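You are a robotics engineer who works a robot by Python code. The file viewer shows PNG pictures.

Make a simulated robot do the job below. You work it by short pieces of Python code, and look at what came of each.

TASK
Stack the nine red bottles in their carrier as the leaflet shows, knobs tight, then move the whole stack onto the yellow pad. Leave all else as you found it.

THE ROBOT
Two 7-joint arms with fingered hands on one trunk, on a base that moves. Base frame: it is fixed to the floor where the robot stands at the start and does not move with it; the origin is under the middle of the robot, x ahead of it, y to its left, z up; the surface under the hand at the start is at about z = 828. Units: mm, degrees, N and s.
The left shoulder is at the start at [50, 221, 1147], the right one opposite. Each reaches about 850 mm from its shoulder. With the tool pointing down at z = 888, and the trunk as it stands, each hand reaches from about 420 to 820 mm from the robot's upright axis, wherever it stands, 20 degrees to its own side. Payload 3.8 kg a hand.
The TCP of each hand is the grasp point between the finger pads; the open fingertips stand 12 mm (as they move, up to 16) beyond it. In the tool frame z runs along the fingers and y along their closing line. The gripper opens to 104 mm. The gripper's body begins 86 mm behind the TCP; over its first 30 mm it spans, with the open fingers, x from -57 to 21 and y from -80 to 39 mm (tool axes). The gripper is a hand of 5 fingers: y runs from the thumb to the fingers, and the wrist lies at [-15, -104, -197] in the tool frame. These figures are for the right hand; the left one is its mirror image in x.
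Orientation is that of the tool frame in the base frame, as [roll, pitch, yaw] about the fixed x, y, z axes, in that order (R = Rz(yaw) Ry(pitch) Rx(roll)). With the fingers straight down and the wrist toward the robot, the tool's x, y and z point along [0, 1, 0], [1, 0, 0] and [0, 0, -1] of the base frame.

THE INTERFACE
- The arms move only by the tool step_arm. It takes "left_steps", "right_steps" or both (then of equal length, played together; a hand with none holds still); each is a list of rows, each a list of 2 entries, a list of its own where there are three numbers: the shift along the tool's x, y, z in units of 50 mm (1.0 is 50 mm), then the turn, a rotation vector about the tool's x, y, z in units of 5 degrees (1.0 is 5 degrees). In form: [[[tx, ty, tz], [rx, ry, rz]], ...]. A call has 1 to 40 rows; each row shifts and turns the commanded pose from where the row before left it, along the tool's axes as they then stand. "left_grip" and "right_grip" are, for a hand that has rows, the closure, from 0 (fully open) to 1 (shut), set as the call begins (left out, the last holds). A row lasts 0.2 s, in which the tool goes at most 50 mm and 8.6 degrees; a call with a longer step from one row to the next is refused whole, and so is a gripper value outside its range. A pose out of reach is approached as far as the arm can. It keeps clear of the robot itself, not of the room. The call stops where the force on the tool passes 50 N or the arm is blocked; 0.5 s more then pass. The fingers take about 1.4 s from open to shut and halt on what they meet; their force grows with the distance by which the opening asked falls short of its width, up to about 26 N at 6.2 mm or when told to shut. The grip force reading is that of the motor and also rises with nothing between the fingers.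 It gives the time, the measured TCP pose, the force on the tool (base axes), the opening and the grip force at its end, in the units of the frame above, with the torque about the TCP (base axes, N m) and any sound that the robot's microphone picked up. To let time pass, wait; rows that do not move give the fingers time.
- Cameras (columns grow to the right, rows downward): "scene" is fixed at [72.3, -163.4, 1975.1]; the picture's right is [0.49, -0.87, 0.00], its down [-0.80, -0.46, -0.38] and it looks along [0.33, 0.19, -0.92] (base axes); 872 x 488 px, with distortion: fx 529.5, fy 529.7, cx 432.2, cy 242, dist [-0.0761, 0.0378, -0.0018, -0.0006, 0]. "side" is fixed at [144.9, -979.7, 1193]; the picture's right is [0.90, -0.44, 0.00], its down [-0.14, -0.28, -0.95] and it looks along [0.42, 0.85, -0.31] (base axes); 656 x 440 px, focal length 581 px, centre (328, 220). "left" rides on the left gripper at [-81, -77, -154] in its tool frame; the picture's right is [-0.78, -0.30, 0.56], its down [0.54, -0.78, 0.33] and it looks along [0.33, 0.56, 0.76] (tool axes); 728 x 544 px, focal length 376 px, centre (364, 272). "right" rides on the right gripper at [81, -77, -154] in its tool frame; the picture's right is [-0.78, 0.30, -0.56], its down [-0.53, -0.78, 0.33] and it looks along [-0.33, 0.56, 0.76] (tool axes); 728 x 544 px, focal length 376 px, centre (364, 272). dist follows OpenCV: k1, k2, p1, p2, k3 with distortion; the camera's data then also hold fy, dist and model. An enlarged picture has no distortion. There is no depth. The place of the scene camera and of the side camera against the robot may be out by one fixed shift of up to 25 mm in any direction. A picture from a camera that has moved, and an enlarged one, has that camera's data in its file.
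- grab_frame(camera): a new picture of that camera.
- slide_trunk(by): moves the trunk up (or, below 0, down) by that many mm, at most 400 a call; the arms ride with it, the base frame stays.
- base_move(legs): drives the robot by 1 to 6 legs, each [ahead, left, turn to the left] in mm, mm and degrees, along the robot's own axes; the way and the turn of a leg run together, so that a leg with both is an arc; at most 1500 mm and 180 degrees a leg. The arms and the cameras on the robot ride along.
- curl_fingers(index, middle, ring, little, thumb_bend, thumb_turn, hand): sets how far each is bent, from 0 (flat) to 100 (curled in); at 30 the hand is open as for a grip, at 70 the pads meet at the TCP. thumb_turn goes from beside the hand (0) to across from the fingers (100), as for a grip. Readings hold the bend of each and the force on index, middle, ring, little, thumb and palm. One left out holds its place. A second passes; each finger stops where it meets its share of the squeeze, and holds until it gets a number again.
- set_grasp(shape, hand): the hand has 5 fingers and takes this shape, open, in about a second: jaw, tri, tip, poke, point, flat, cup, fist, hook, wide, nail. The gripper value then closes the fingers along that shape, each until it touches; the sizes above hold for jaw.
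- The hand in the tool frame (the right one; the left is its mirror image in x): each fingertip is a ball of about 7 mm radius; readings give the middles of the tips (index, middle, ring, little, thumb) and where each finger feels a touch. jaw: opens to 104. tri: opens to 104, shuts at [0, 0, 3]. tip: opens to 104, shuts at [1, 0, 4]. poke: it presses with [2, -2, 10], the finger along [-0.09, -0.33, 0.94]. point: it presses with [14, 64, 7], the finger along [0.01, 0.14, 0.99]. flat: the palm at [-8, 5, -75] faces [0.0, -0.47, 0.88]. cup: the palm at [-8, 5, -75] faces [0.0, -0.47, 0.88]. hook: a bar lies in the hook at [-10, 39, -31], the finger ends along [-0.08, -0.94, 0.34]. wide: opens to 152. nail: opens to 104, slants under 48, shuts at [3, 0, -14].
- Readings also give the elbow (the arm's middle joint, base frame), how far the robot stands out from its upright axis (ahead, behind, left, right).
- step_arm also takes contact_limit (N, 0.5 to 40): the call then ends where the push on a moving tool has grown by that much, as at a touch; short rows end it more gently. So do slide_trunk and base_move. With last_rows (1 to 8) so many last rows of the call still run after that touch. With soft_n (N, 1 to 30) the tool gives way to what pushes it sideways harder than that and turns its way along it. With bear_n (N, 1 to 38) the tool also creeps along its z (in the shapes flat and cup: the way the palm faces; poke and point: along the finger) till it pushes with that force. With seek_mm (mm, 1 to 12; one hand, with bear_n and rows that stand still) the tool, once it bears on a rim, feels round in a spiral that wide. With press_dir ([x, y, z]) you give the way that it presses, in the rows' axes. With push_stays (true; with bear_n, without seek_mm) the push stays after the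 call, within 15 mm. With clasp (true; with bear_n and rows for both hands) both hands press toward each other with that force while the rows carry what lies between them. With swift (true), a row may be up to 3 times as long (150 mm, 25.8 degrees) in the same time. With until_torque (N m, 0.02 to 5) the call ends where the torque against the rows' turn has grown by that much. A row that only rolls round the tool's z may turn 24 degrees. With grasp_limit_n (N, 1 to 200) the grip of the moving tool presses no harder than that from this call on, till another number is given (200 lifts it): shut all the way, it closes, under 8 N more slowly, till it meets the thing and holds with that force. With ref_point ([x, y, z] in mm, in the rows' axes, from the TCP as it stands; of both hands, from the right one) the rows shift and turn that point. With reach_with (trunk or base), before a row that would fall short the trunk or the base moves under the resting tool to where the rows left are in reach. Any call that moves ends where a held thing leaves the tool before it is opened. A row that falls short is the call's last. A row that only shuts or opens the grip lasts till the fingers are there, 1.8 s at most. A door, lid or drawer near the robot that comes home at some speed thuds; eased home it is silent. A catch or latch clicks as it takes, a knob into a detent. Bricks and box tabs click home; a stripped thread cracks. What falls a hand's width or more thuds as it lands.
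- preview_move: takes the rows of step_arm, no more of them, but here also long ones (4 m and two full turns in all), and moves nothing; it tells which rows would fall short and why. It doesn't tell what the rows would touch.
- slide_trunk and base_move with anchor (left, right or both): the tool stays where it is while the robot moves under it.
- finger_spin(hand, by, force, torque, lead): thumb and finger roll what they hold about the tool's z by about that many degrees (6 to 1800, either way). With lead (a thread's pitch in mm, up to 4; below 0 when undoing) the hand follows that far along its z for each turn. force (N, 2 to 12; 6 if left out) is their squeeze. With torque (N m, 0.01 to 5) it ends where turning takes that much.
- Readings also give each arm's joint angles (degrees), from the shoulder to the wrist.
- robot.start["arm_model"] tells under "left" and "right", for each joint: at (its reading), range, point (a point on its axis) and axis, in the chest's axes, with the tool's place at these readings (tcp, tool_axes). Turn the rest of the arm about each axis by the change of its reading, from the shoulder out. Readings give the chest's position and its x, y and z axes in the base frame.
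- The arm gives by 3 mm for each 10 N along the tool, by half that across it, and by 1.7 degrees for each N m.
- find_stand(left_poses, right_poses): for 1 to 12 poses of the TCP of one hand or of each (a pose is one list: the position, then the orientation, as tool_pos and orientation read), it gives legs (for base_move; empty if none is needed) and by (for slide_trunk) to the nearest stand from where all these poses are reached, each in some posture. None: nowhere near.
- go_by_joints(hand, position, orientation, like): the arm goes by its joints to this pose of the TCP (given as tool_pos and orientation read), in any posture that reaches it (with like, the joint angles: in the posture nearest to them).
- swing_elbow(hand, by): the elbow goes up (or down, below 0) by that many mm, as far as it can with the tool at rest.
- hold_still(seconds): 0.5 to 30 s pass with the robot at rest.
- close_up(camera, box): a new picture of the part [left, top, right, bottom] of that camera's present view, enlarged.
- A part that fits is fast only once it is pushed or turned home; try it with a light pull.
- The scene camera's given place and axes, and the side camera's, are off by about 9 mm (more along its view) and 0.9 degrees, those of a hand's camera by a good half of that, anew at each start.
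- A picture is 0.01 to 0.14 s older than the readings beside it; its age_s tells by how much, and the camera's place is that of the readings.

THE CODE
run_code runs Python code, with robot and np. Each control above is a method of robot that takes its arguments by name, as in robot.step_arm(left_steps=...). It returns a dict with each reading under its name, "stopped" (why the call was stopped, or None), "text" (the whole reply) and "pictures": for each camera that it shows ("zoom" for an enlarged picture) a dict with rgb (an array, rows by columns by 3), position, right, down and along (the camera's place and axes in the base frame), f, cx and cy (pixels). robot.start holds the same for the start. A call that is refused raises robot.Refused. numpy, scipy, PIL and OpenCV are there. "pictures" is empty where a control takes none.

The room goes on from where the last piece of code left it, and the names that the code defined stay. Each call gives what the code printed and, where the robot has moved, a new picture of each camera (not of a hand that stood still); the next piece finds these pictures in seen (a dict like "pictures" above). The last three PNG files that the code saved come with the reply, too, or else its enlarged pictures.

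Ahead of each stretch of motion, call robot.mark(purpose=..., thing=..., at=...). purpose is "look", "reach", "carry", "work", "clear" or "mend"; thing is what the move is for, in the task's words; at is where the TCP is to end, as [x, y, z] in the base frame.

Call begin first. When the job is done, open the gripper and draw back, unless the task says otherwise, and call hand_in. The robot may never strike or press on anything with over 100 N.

Request:
begin()

```text
The code runs in /workdir/runs/start0.
clock: 0.0
left_tool_pos: [369.0, 468.6, 1054.6]
left_orientation: [180.0, 0.0, 90.0]
left_ft_force: [1.0, -0.8, 1.0]
left_torque: [-0.02, -0.01, 0.0]
left_finger_gap: 103.8
left_finger_force: 0.0
left_shape: jaw
left_bend: [30.0, 30.0, 30.0, 30.0, 30.0, 97.0]
left_finger forces: [0.0, 0.1, 0.1, 0.0, 0.0, 0.0]
left_fingertips: [[-6.2, 57.3, 2.9], [11.1, 58.6, 4.3], [28.2, 60.2, -0.1], [42.8, 57.1, -18.8], [0.3, -58.7, 1.8]]
left_joint angles: [-1.0, 56.8, 53.3, 121.8, 71.8, -103.2, 4.0]
left_elbow: [44.5, 478.6, 1005.2]
right_tool_pos: [474.5, 4.0, 1138.4]
right_orientation: [180.0, 0.0, 90.0]
right_ft_force: [-0.3, 0.9, -0.6]
right_torque: [0.0, 0.0, 0.01]
right_finger_gap: 103.7
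right_finger_force: 0.0
right_shape: jaw
right_bend: [30.0, 30.0, 30.0, 30.0, 30.0, 97.0]
right_finger forces: [0.1, 0.0, 0.0, 0.0, 0.1, 0.0]
right_fingertips: [[5.4, 57.6, 3.5], [-10.4, 59.3, 4.4], [-27.6, 59.2, -0.5], [-43.0, 57.3, -18.6], [-0.3, -58.4, 2.4]]
right_joint angles: [101.2, 20.3, -61.2, 105.0, -118.5, 111.0, -108.9]
right_elbow: [330.3, -298.1, 1175.3]
trunk travel left (down, up): [-225.0, 231.0]
robot x, y, heading: [0.9, -2.4, -0.1]
stands out: [550.0, 316.0, 541.0, 366.0]
chest position: [10.6, 0.4, 1152.4]
chest axes: [[0.99, 0.0, -0.141], [0.0, 1.0, -0.0001], [0.141, 0.0001, 0.99]]
at 0 s; pictures: scene, right, left, side
```

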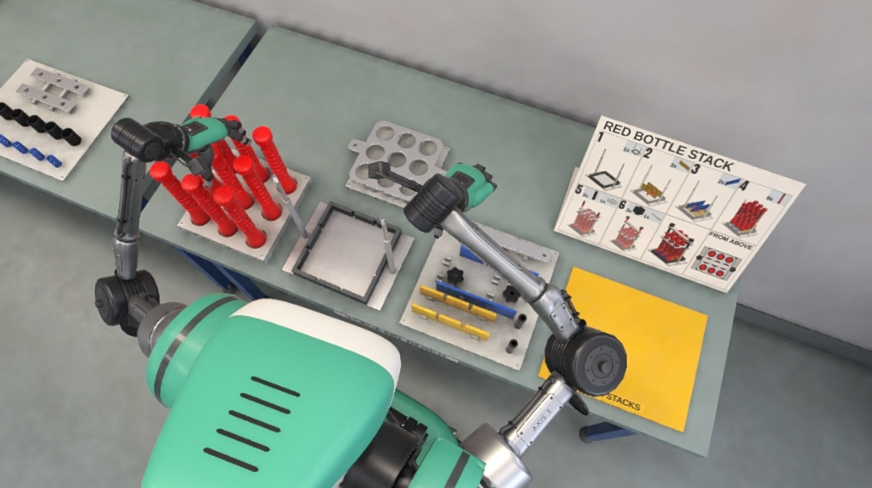

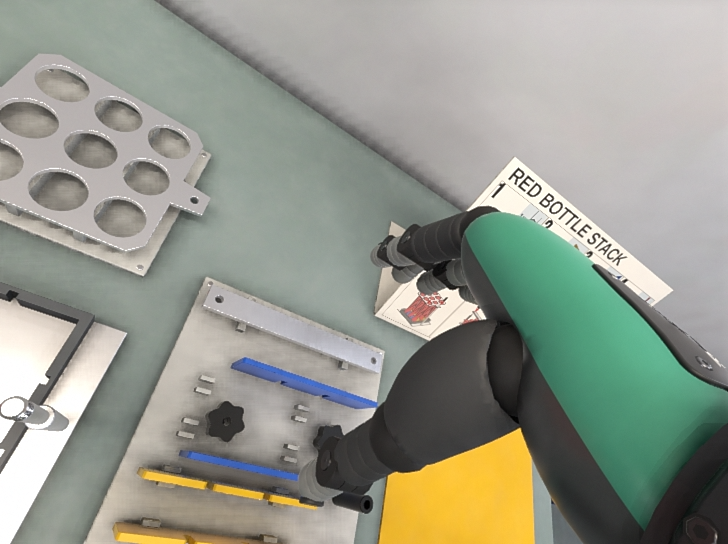

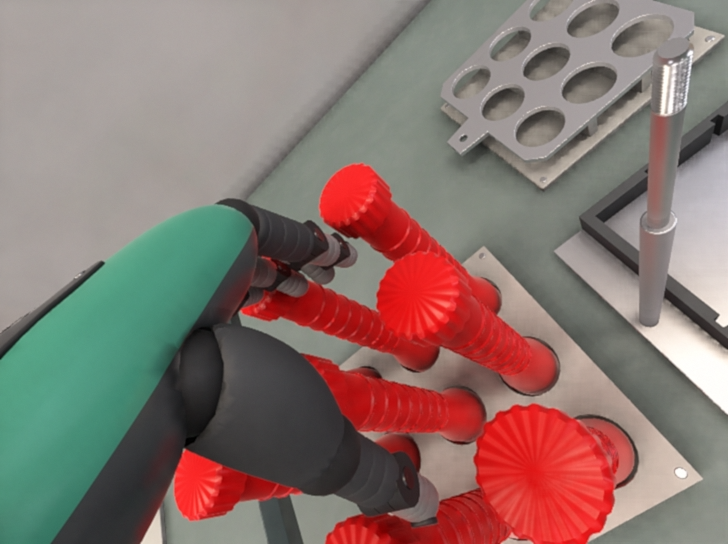

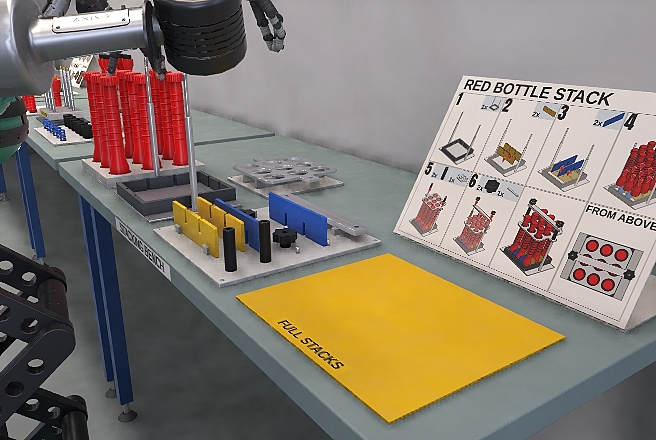

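```python
import numpy as np
from PIL import Image
print(robot.start.keys())
r=robot.close_up(camera="scene", box=[550,105,810,300])
print(r.keys(), r['text'])
Image.fromarray(r['pictures']['zoom']['rgb']).save('a.png')
r=robot.close_up(camera="side", box=[390,70,656,330])
Image.fromarray(r['pictures']['zoom']['rgb']).save('b.png')
print(r['pictures']['zoom']['rgb'].shape)
print({k:v for k,v in r['pictures']['zoom'].items() if k!='rgb'})
print(robot.start['arm_model'])
```

```text
dict_keys(['stopped', 'text', 'clock', 'left_tool_pos', 'left_orientation', 'left_ft_force', 'left_torque', 'left_finger_gap', 'left_finger_force', 'left_shape', 'left_bend', 'left_finger forces', 'left_fingertips', 'left_joint angles', 'left_elbow', 'right_tool_pos', 'right_orientation', 'right_ft_force', 'right_torque', 'right_finger_gap', 'right_finger_force', 'right_shape', 'right_bend', 'right_finger forces', 'right_fingertips', 'right_joint angles', 'right_elbow', 'trunk travel left (down, up)', 'robot x, y, heading', 'stands out', 'chest position', 'chest axes', 'pictures', 'arm_model'])
dict_keys(['stopped', 'text', '2.42 times; it has an f, cx and cy of its own', 'pictures']) 2.42 times; it has an f, cx and cy of its own
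(440, 656, 3)
{'position': array([ 144.9, -979.7, 1193. ]), 'right': array([ 0.8984, -0.4391,  0.    ]), 'down': array([-0.1375, -0.2814, -0.9497]), 'along': array([ 0.417 ,  0.8533, -0.3132]), 'f': 983.3, 'cx': 100.9, 'cy': 253.8, 'age_s': 0.04}
{'left': {'at': [-1.02, 56.79, 53.26, 121.82, 71.8, -103.23, 4.01], 'range': [[-66.0, 170.0], [-23.0, 147.0], [-147.0, 147.0], [2.0, 144.0], [-164.0, 164.0], [-115.0, 115.0], [-172.0, 172.0]], 'point': [[39.7, 151.9, 0.2], [39.7, 221.0, 0.3], [38.9, 294.3, -47.7], [54.9, 478.3, -140.1], [119.1, 499.0, -54.5], [235.8, 483.8, 135.0], [274.8, 483.8, 96.2]], 'axis': [[0.0, -1.0, -0.0001], [0.9998, 0.0, -0.0175], [0.0096, -0.8367, 0.5476], [0.7925, -0.3276, -0.5145], [-0.5233, 0.0682, -0.8494], [-0.0501, -0.9975, -0.0492], [-0.7084, 0.0008, 0.7058]], 'slides': [False, False, False, False, False, False, False], 'tcp': [367.0, 468.6, -45.5], 'tool_axes': [[0.0008, 1.0, -0.0004], [0.99, -0.0007, 0.141], [0.141, -0.0005, -0.99]]}, 'right': {'at': [101.17, 20.34, -61.18, 105.02, -118.49, 110.96, -108.89], 'range': [[-66.0, 170.0], [-23.0, 147.0], [-147.0, 147.0], [2.0, 144.0], [-164.0, 164.0], [-115.0, 115.0], [-172.0, 172.0]], 'point': [[39.7, -152.2, 0.2], [39.7, -221.2, 0.2], [120.3, -251.7, 16.1], [314.4, -298.5, 69.0], [338.0, -209.4, 127.3], [329.1, -12.3, 231.4], [368.1, -12.3, 192.6]], 'axis': [[0.0, -1.0, -0.0001], [0.194, 0.0001, -0.981], [0.9198, -0.3477, 0.1818], [-0.3343, -0.4521, 0.8269], [-0.0401, 0.8834, 0.4668], [-0.6681, 0.3237, -0.67], [0.7082, 0.0003, -0.706]], 'slides': [False, False, False, False, False, False, False], 'tcp': [460.3, 2.7, 50.8], 'tool_axes': [[-0.0002, 1.0, 0.0002], [0.9901, 0.0001, 0.1407], [0.1407, 0.0002, -0.9901]]}}
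at 0 s; pictures: a.png, b.png
```

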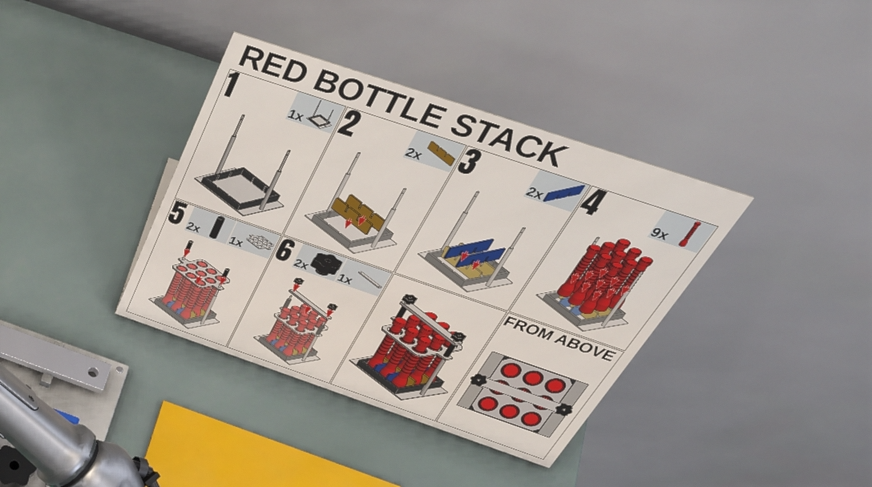

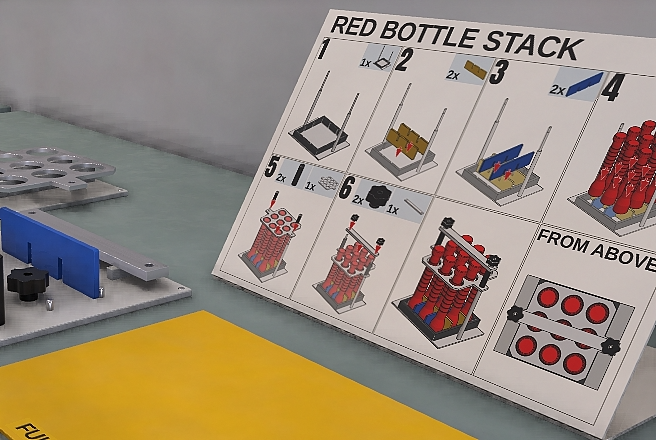

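```python
def zoom(cam, box, name=None):
    r=robot.close_up(camera=cam, box=list(box))
    p=r['pictures']['zoom']
    if name: Image.fromarray(p['rgb']).save(name)
    return p
zoom('side',[430,90,540,164],'a.png')
zoom('side',[520,100,640,200],'b.png')
zoom('side',[400,160,510,250],'c.png')
```

```text
at 0 s; pictures: a.png, b.png, c.png
```

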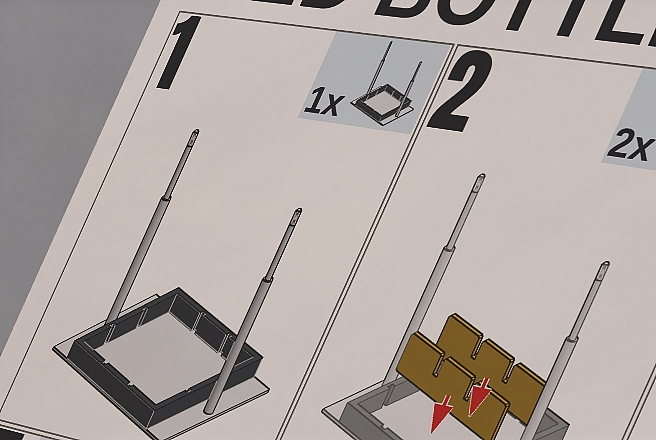

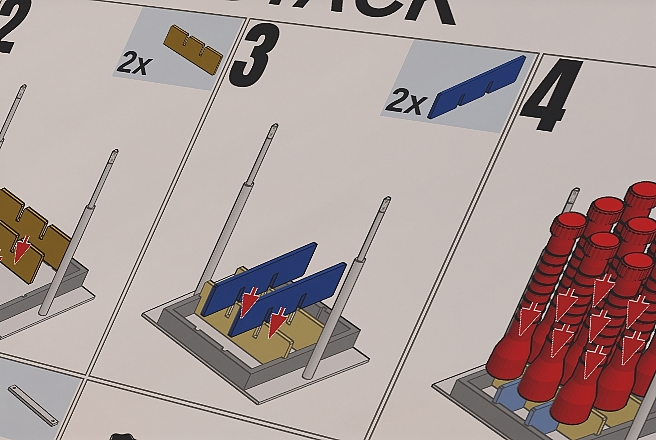

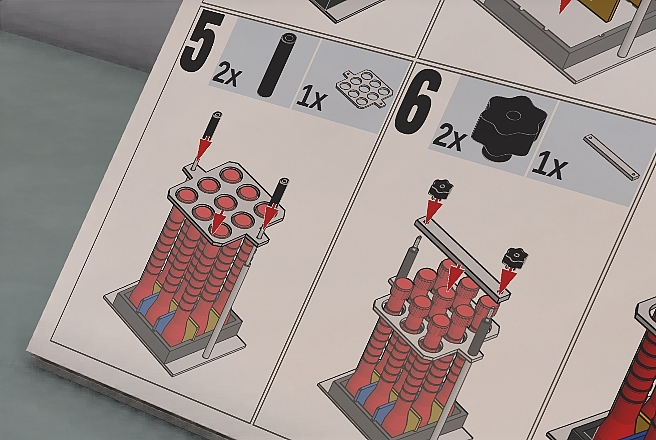

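```python
zoom('side',[480,185,590,285],'a.png')
zoom('side',[550,200,656,300],'b.png')
zoom('scene',[700,180,790,250],'c.png')
```

```text
at 0 s; pictures: a.png, b.png, c.png
```

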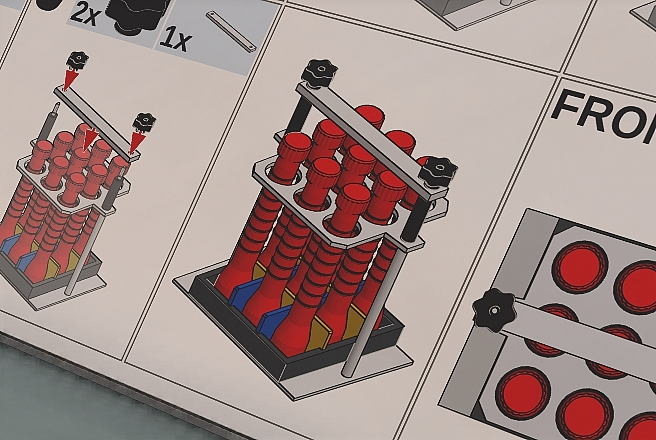

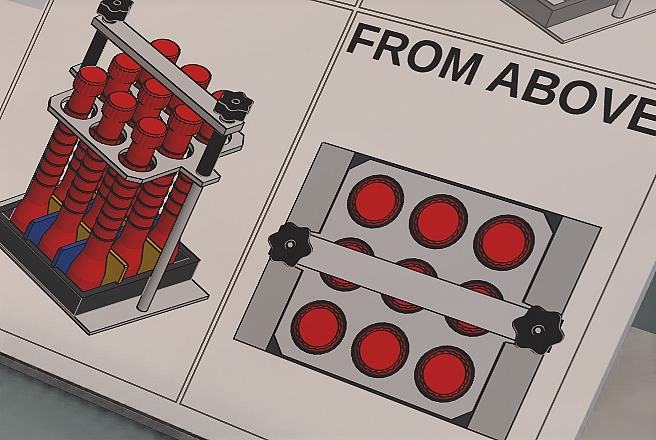

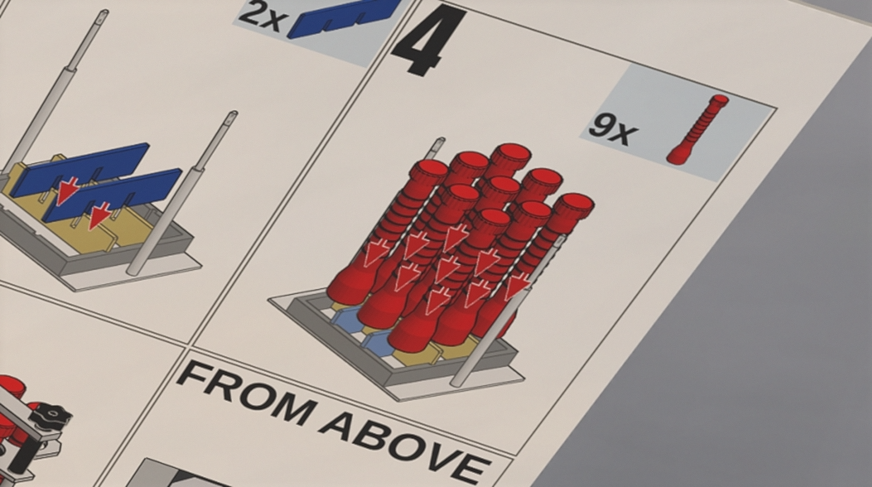

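```python
zoom('scene',[270,190,430,320],'a.png')
zoom('scene',[390,215,570,380],'b.png')
zoom('scene',[140,90,330,270],'c.png')
```

```text
at 0 s; pictures: a.png, b.png, c.png
```

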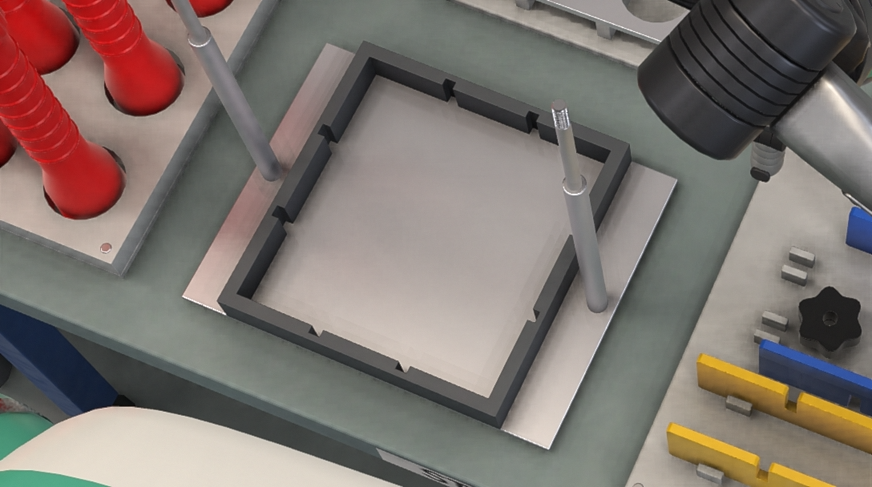

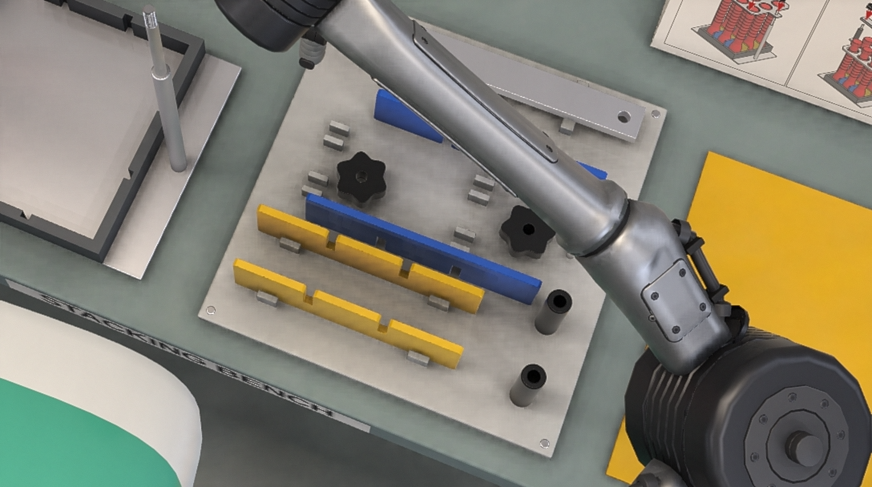

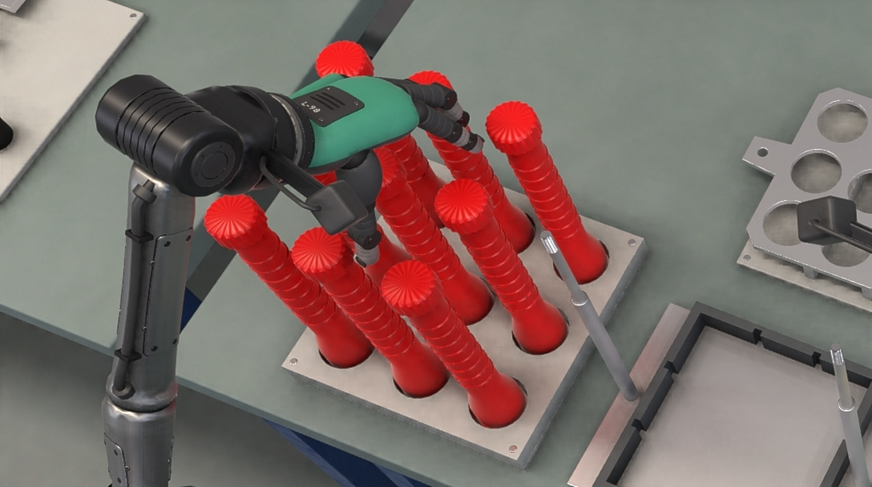

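```python
zoom('side',[150,170,390,300],'a.png')
zoom('side',[70,50,260,230],'b.png')
zoom('side',[220,140,360,210],'c.png')
```

```text
at 0 s; pictures: a.png, b.png, c.png
```

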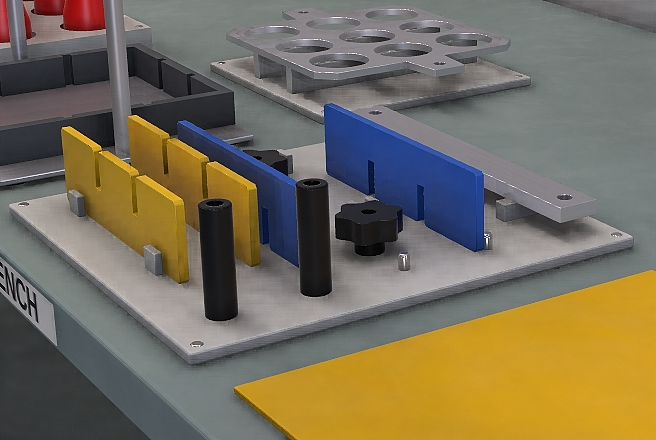

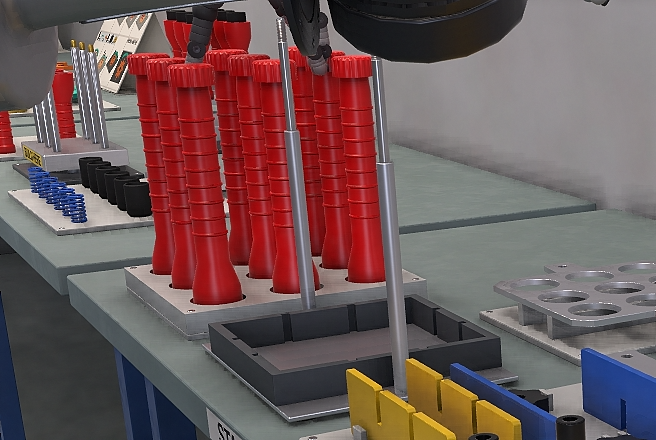

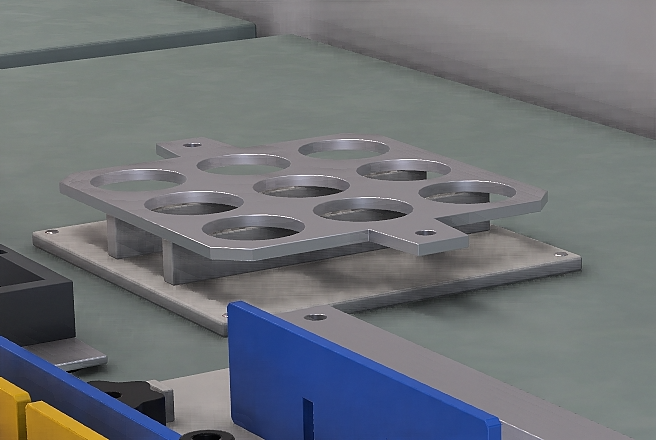

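```python
zoom('right',[90,270,400,544],'a.png')
zoom('right',[0,270,180,544],'b.png')
zoom('right',[0,40,240,290],'c.png')
```

```text
at 0 s; pictures: a.png, b.png, c.png
```

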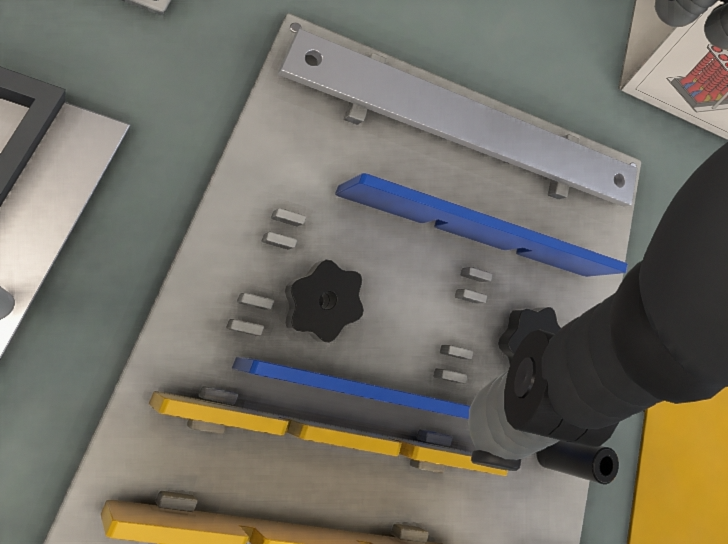

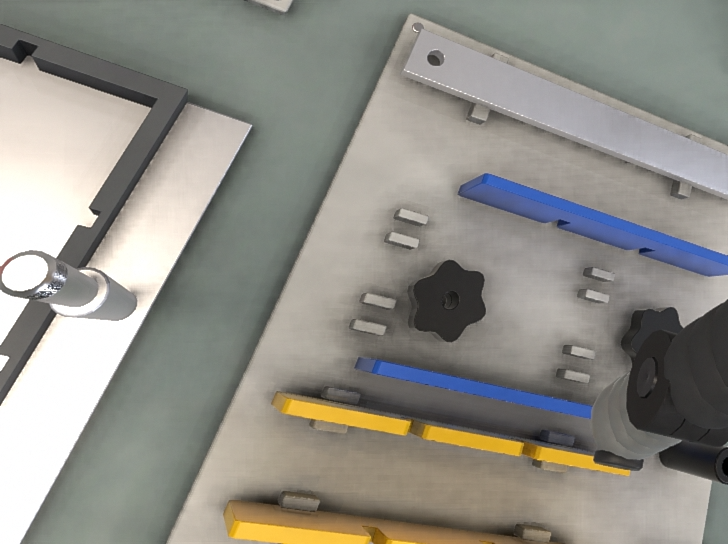

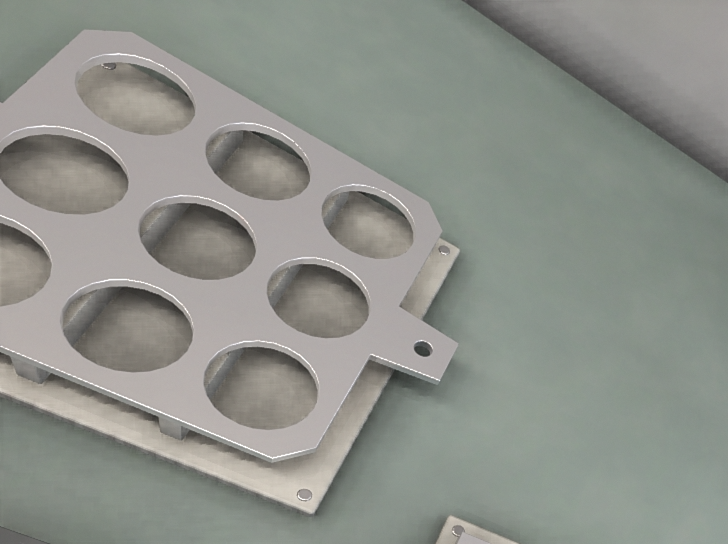

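```python
import time, cv2, os, pickle
from scipy.spatial.transform import Rotation as Rot
from scipy.optimize import least_squares
np.set_printoptions(precision=2, suppress=True, linewidth=160)
for k,p in robot.start['pictures'].items():
    print(k,{a:(b if a!='rgb' else b.shape) for a,b in p.items()})
def ray(p,uv):
    u,v=uv
    if 'dist' in p and p['dist'] is not None:
        K=np.array([[p['f'],0,p['cx']],[0,p.get('fy',p['f']),p['cy']],[0,0,1]])
        x,y=cv2.undistortPoints(np.array([[[u,v]]],float),K,np.array(p['dist'],float))[0,0]
    else:
        x,y=(u-p['cx'])/p['f'],(v-p['cy'])/p['f']
    d=x*np.array(p['right'])+y*np.array(p['down'])+np.array(p['along'])
    return np.array(p['position'],float), d/np.linalg.norm(d)
def onz(p,uv,z):
    o,d=ray(p,uv); return o+d*(z-o[2])/d[2]
S=robot.start['pictures']['scene']
for n,uv in dict(c1=(322,201),c2=(414,238),c3=(380,310),c4=(282,269),padA=(573,267),padB=(707,316),padC=(684,431),padD=(539,375),trayA=(400,323),trayB=(519,370),trayC=(559,251),rackA=(178,225),rackB=(265,263),rackC=(311,177),plate=(398,165),tableR=(708,457),tableR2=(738,292),tableL=(140,228)).items():
    print(n,onz(S,uv,828))
```

```text
scene {'position': array([  72.3, -163.4, 1975.1]), 'right': array([ 0.49, -0.87,  0.  ]), 'down': array([-0.8 , -0.46, -0.38]), 'along': array([ 0.33,  0.19, -0.92]), 'f': 529.5, 'cx': 432.2, 'cy': 242.0, 'fy': 529.7, 'dist': array([-0.08,  0.04, -0.  , -0.  ,  0.  ]), 'model': 'radial', 'age_s': 0.036, 'rgb': (488, 872, 3)}
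right {'position': array([ 396.9,   84.7, 1291.3]), 'right': array([ 0.3 , -0.78,  0.56]), 'down': array([-0.78, -0.54, -0.33]), 'along': array([ 0.55, -0.33, -0.76]), 'f': 375.6, 'cx': 364.0, 'cy': 272.0, 'age_s': 0.044, 'rgb': (544, 728, 3)}
left {'position': array([ 293.7,  387.1, 1210. ]), 'right': array([-0.3 , -0.78, -0.56]), 'down': array([-0.78,  0.53, -0.33]), 'along': array([ 0.56,  0.33, -0.76]), 'f': 375.6, 'cx': 364.0, 'cy': 272.0, 'age_s': 0.04, 'rgb': (544, 728, 3)}
side {'position': array([ 144.9, -979.7, 1193. ]), 'right': array([ 0.9 , -0.44,  0.  ]), 'down': array([-0.14, -0.28, -0.95]), 'along': array([ 0.42,  0.85, -0.31]), 'f': 581.1, 'cx': 328.0, 'cy': 220.0, 'age_s': 0.04, 'rgb': (440, 656, 3)}
c1 [444.53 356.65 828.  ]
c2 [471.19 113.09 828.  ]
c3 [283.35  90.82 828.  ]
c4 [253.18 338.66 828.  ]
padA [ 590.24 -243.05  828.  ]
padB [ 633.29 -558.66  828.  ]
padC [ 372.44 -597.75  828.  ]
padD [ 329.05 -280.31  828.  ]
trayA [280.11  36.85 828.  ]
trayB [ 317.56 -238.06  828.  ]
trayC [ 610.41 -198.07  828.  ]
rackA [218.14 625.13 828.  ]
rackB [245.36 381.94 828.  ]
rackC [486.09 418.15 828.  ]
plate [621.84 247.92 828.  ]
tableR [ 348.03 -660.07  828.  ]
tableR2 [ 723.8  -604.62  828.  ]
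tableL [165.22 701.96 828.  ]
at 0 s; pictures: none, as the robot has not moved
```

```python
SIZE={'scene':(872,488),'side':(656,440),'left':(728,544),'right':(728,544)}
def mosaic(cam, box=None, k=4):
    """stitched pinhole picture, k times the camera's resolution"""
    W,H=SIZE[cam]
    if box is None: box=[0,0,W,H]
    tw,th=W/k*0.98,H/k*0.98
    ov=0.85
    nx=max(1,int(np.ceil((box[2]-box[0]-tw)/(tw*ov)))+1); ny=max(1,int(np.ceil((box[3]-box[1]-th)/(th*ov)))+1)
    xs=np.linspace(box[0],max(box[0],box[2]-tw),nx); ys=np.linspace(box[1],max(box[1],box[3]-th),ny)
    tiles=[]
    for y in ys:
        for x in xs:
            tiles.append(zoom(cam,[float(x),float(y),float(min(W,x+tw)),float(min(H,y+th))]))
    f0={'scene':529.5,'side':581.1,'left':375.6,'right':375.6}[cam]; f=f0*k
    ex=[]
    for t in tiles:
        h,w=t['rgb'].shape[:2]
        ex.append([(0-t['cx'])/t['f'],(0-t['cy'])/t['f'],(w-t['cx'])/t['f'],(h-t['cy'])/t['f']])
    ex=np.array(ex); x0,y0=ex[:,0].min(),ex[:,1].min(); x1,y1=ex[:,2].max(),ex[:,3].max()
    cx,cy=round(-x0*f),round(-y0*f); w,h=int((x1-x0)*f),int((y1-y0)*f)
    acc=np.zeros((h,w,3),np.float32); wt=np.zeros((h,w),np.float32)
    for t in tiles:
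        s=f/t['f']; th_,tw_=t['rgb'].shape[:2]
        M=np.array([[s,0,cx-s*t['cx']],[0,s,cy-s*t['cy']]])
        m=np.minimum(np.minimum(np.arange(tw_),np.arange(tw_)[::-1])[None,:],np.minimum(np.arange(th_),np.arange(th_)[::-1])[:,None]).astype(np.float32)+0.01
        m=np.minimum(m,40)
        mw=cv2.warpAffine(m,M,(w,h))
        acc+=cv2.warpAffine(t['rgb'].astype(np.float32),M,(w,h),flags=cv2.INTER_CUBIC,borderMode=cv2.BORDER_REPLICATE)*mw[...,None]; wt+=mw
    img=np.clip(acc/np.maximum(wt,1e-6)[...,None],0,255).astype(np.uint8)
    t=tiles[0]
    return dict(rgb=img,position=np.array(t['position'],float),right=np.array(t['right'],float),down=np.array(t['down'],float),along=np.array(t['along'],float),f=f,cx=float(cx),cy=float(cy),cam=cam)
t0=time.time()
V={}
V['sc0']=mosaic('scene',[130,80,760,470],6); print(V['sc0']['rgb'].shape,time.time()-t0)
V['si0']=mosaic('side',[60,30,600,440],6); print(V['si0']['rgb'].shape,time.time()-t0)
V['r0']=mosaic('right',[0,0,560,544],4); print(V['r0']['rgb'].shape,time.time()-t0)
V['l0']=mosaic('left',[150,0,728,544],4); print(V['l0']['rgb'].shape,time.time()-t0)
Image.fromarray(V['sc0']['rgb']).resize((1400,int(1400*V['sc0']['rgb'].shape[0]/V['sc0']['rgb'].shape[1]))).save('a.png')
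print({k:(v['cx'],v['cy'],v['f']) for k,v in V.items()})
print(os.getcwd())
```

```text
(2419, 3925, 3) 83.4227888584137
(2460, 3240, 3) 144.96920800209045
(2175, 2239, 3) 172.4739592075348
(2175, 2311, 3) 202.7501254081726
{'sc0': (1879.0, 999.0, 3177.0), 'si0': (1608.0, 1140.0, 3486.6000000000004), 'r0': (1456.0, 1088.0, 1502.4), 'l0': (856.0, 1088.0, 1502.4)}
/workdir/runs/start0
at 0 s; pictures: a.png
```

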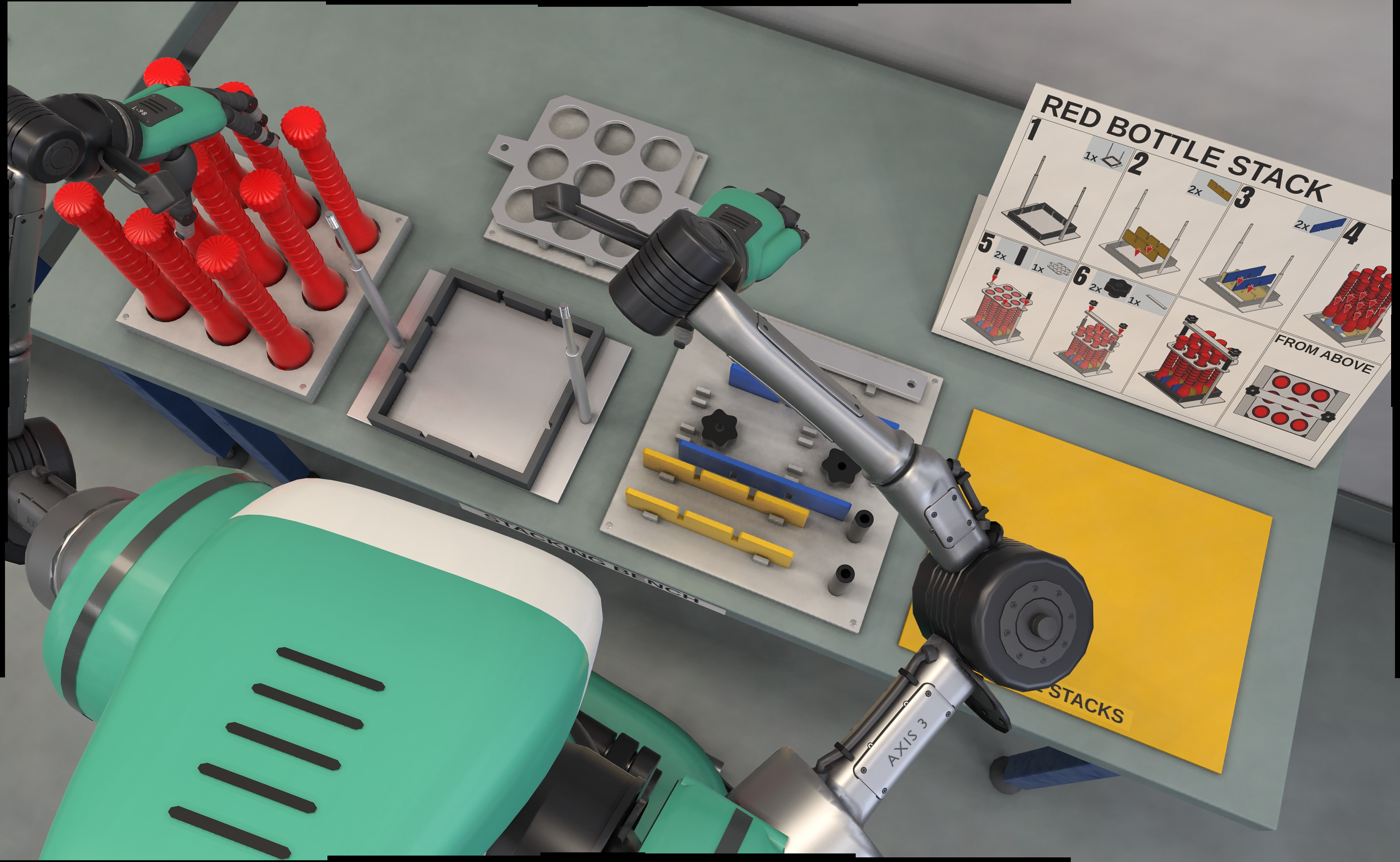

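```python
from PIL import ImageDraw, ImageFont
def crop(v, box, name, s=1.0, step=100, pts=None, lines=None, gain=1.0):
    p=V[v] if isinstance(v,str) else v
    x0,y0,x1,y1=[int(b) for b in box]
    im=Image.fromarray(p['rgb']).crop((x0,y0,x1,y1))
    if gain!=1.0: im=Image.fromarray((255*(np.array(im)/255.)**(1/gain)).astype(np.uint8))
    im=im.resize((int((x1-x0)*s),int((y1-y0)*s)),Image.BICUBIC)
    d=ImageDraw.Draw(im)
    T=lambda u,v_:((u-x0+0.5)*s-0.5,(v_-y0+0.5)*s-0.5)
    if step:
        for x in range((x0//step+1)*step,x1,step):
            d.line([(T(x,0)[0],0),(T(x,0)[0],8)],fill=(0,255,255)); d.text((T(x,0)[0]+2,8),str(x),fill=(0,255,255))
        for y in range((y0//step+1)*step,y1,step):
            d.line([(0,T(0,y)[1]),(8,T(0,y)[1])],fill=(0,255,255)); d.text((10,T(0,y)[1]-5),str(y),fill=(0,255,255))
    if lines:
        for l in lines:
            d.line([T(*q) for q in l],fill=(0,255,0),width=1)
    if pts:
        for n,q in pts.items():
            a,b=T(*q); d.line([(a-5,b),(a+5,b)],fill=(255,0,255)); d.line([(a,b-5),(a,b+5)],fill=(255,0,255)); d.text((a+6,b+3),str(n),fill=(255,0,255))
    if name: im.save(name)
    return im
crop('sc0',[800,500,1900,1450],'a.png')
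crop('sc0',[1650,850,2750,1800],'b.png')
crop('sc0',[100,100,1200,1200],'c.png')
```

```text
at 0 s; pictures: a.png, b.png, c.png
```

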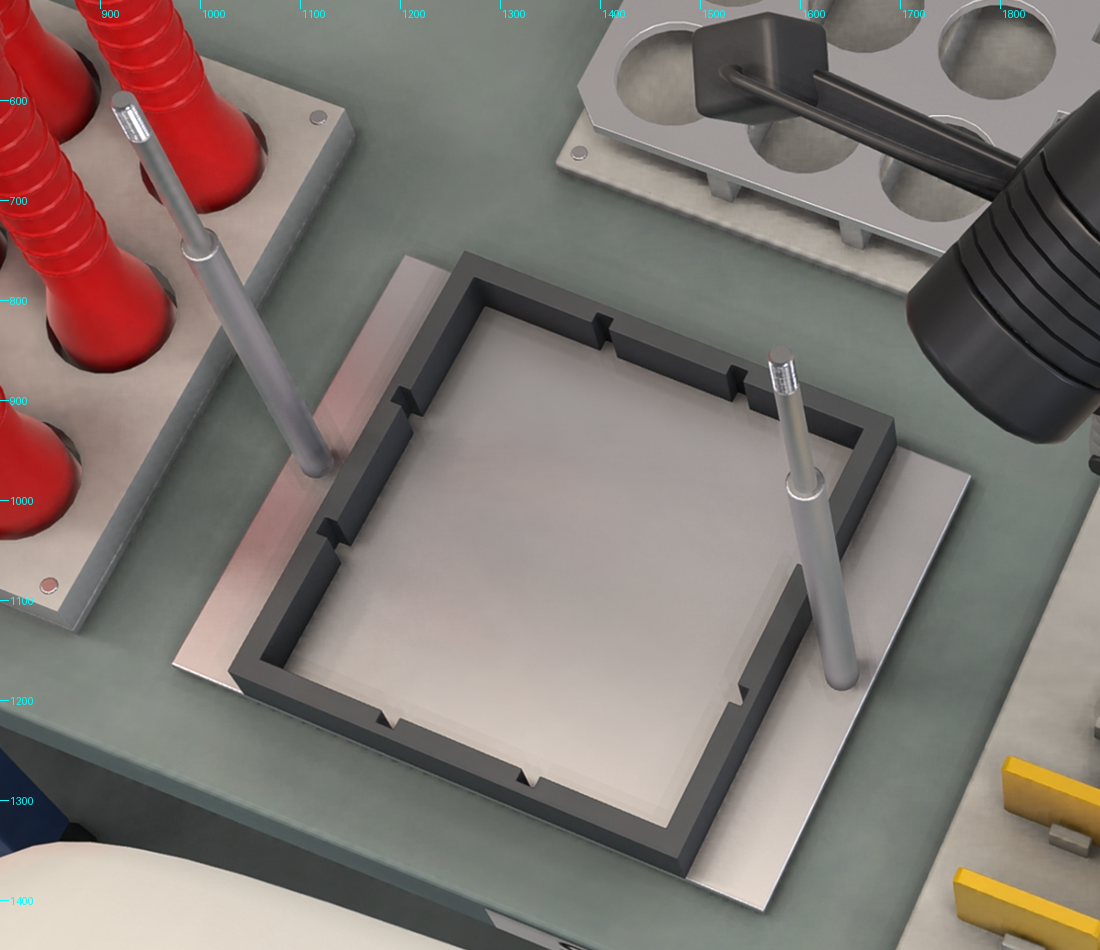

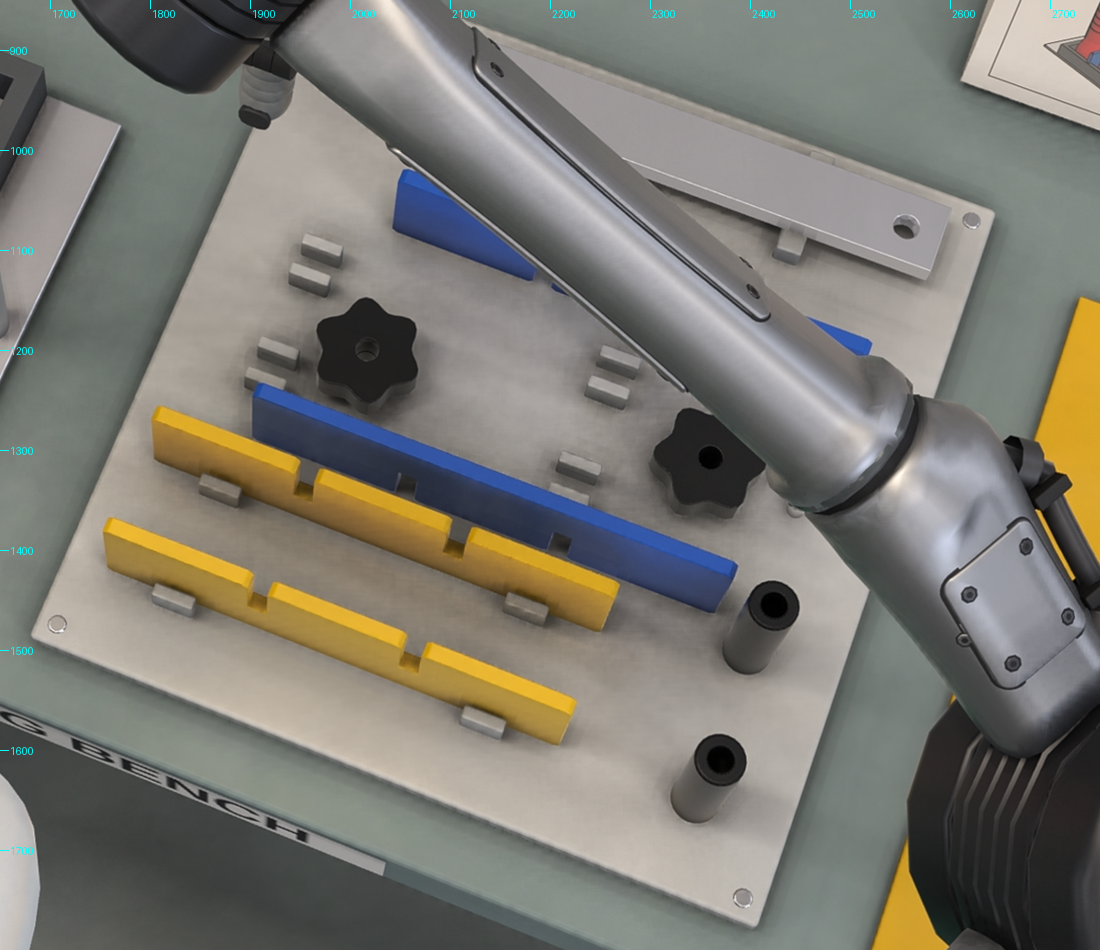

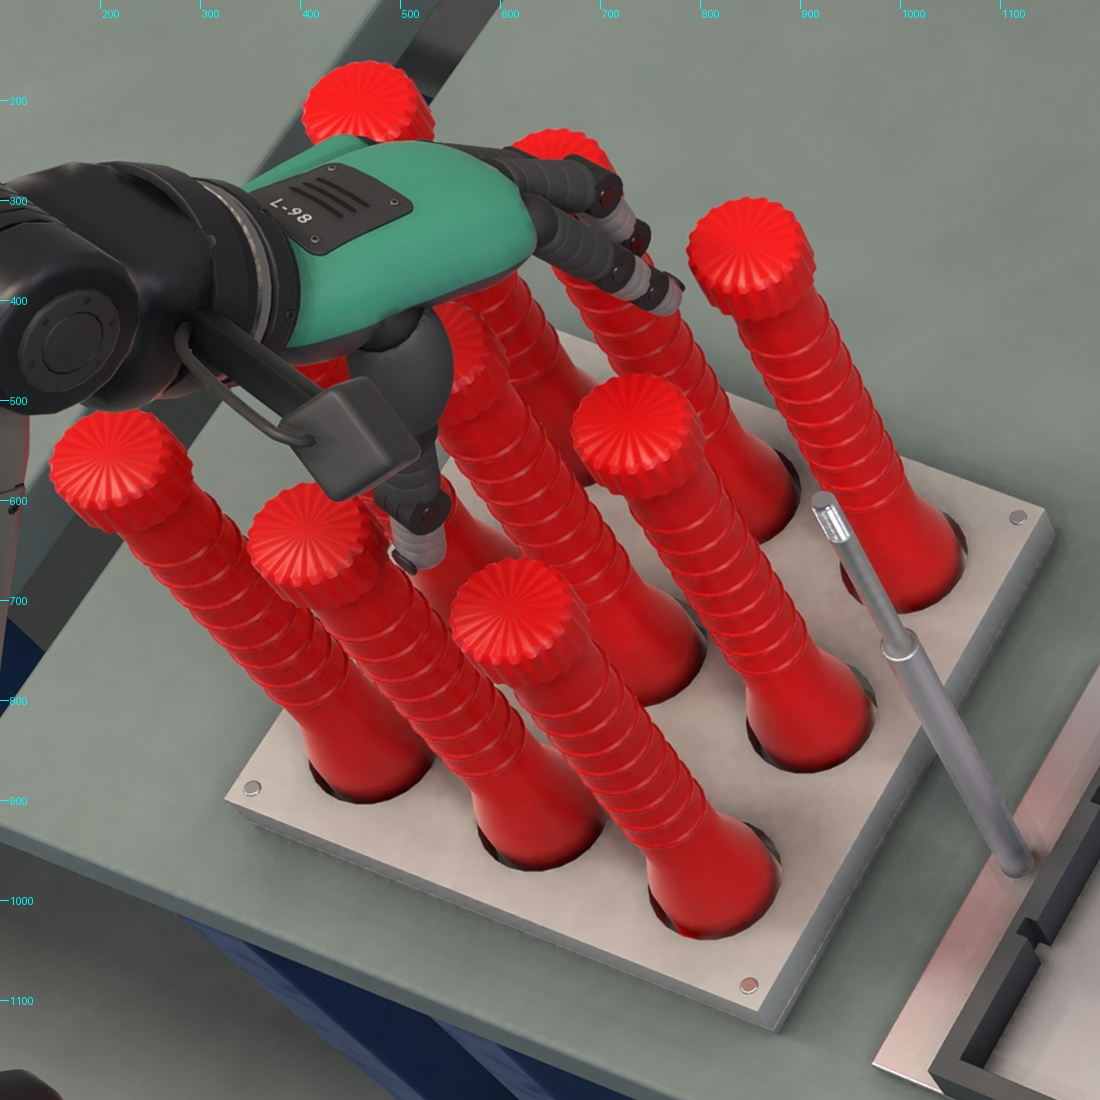

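```python
crop('si0',[500,900,2000,1600],'a.png',s=1.0)
crop('si0',[50,50,1150,1200],'b.png')
crop('r0',[300,1050,1600,2175],'c.png')
```

```text
at 0 s; pictures: a.png, b.png, c.png
```

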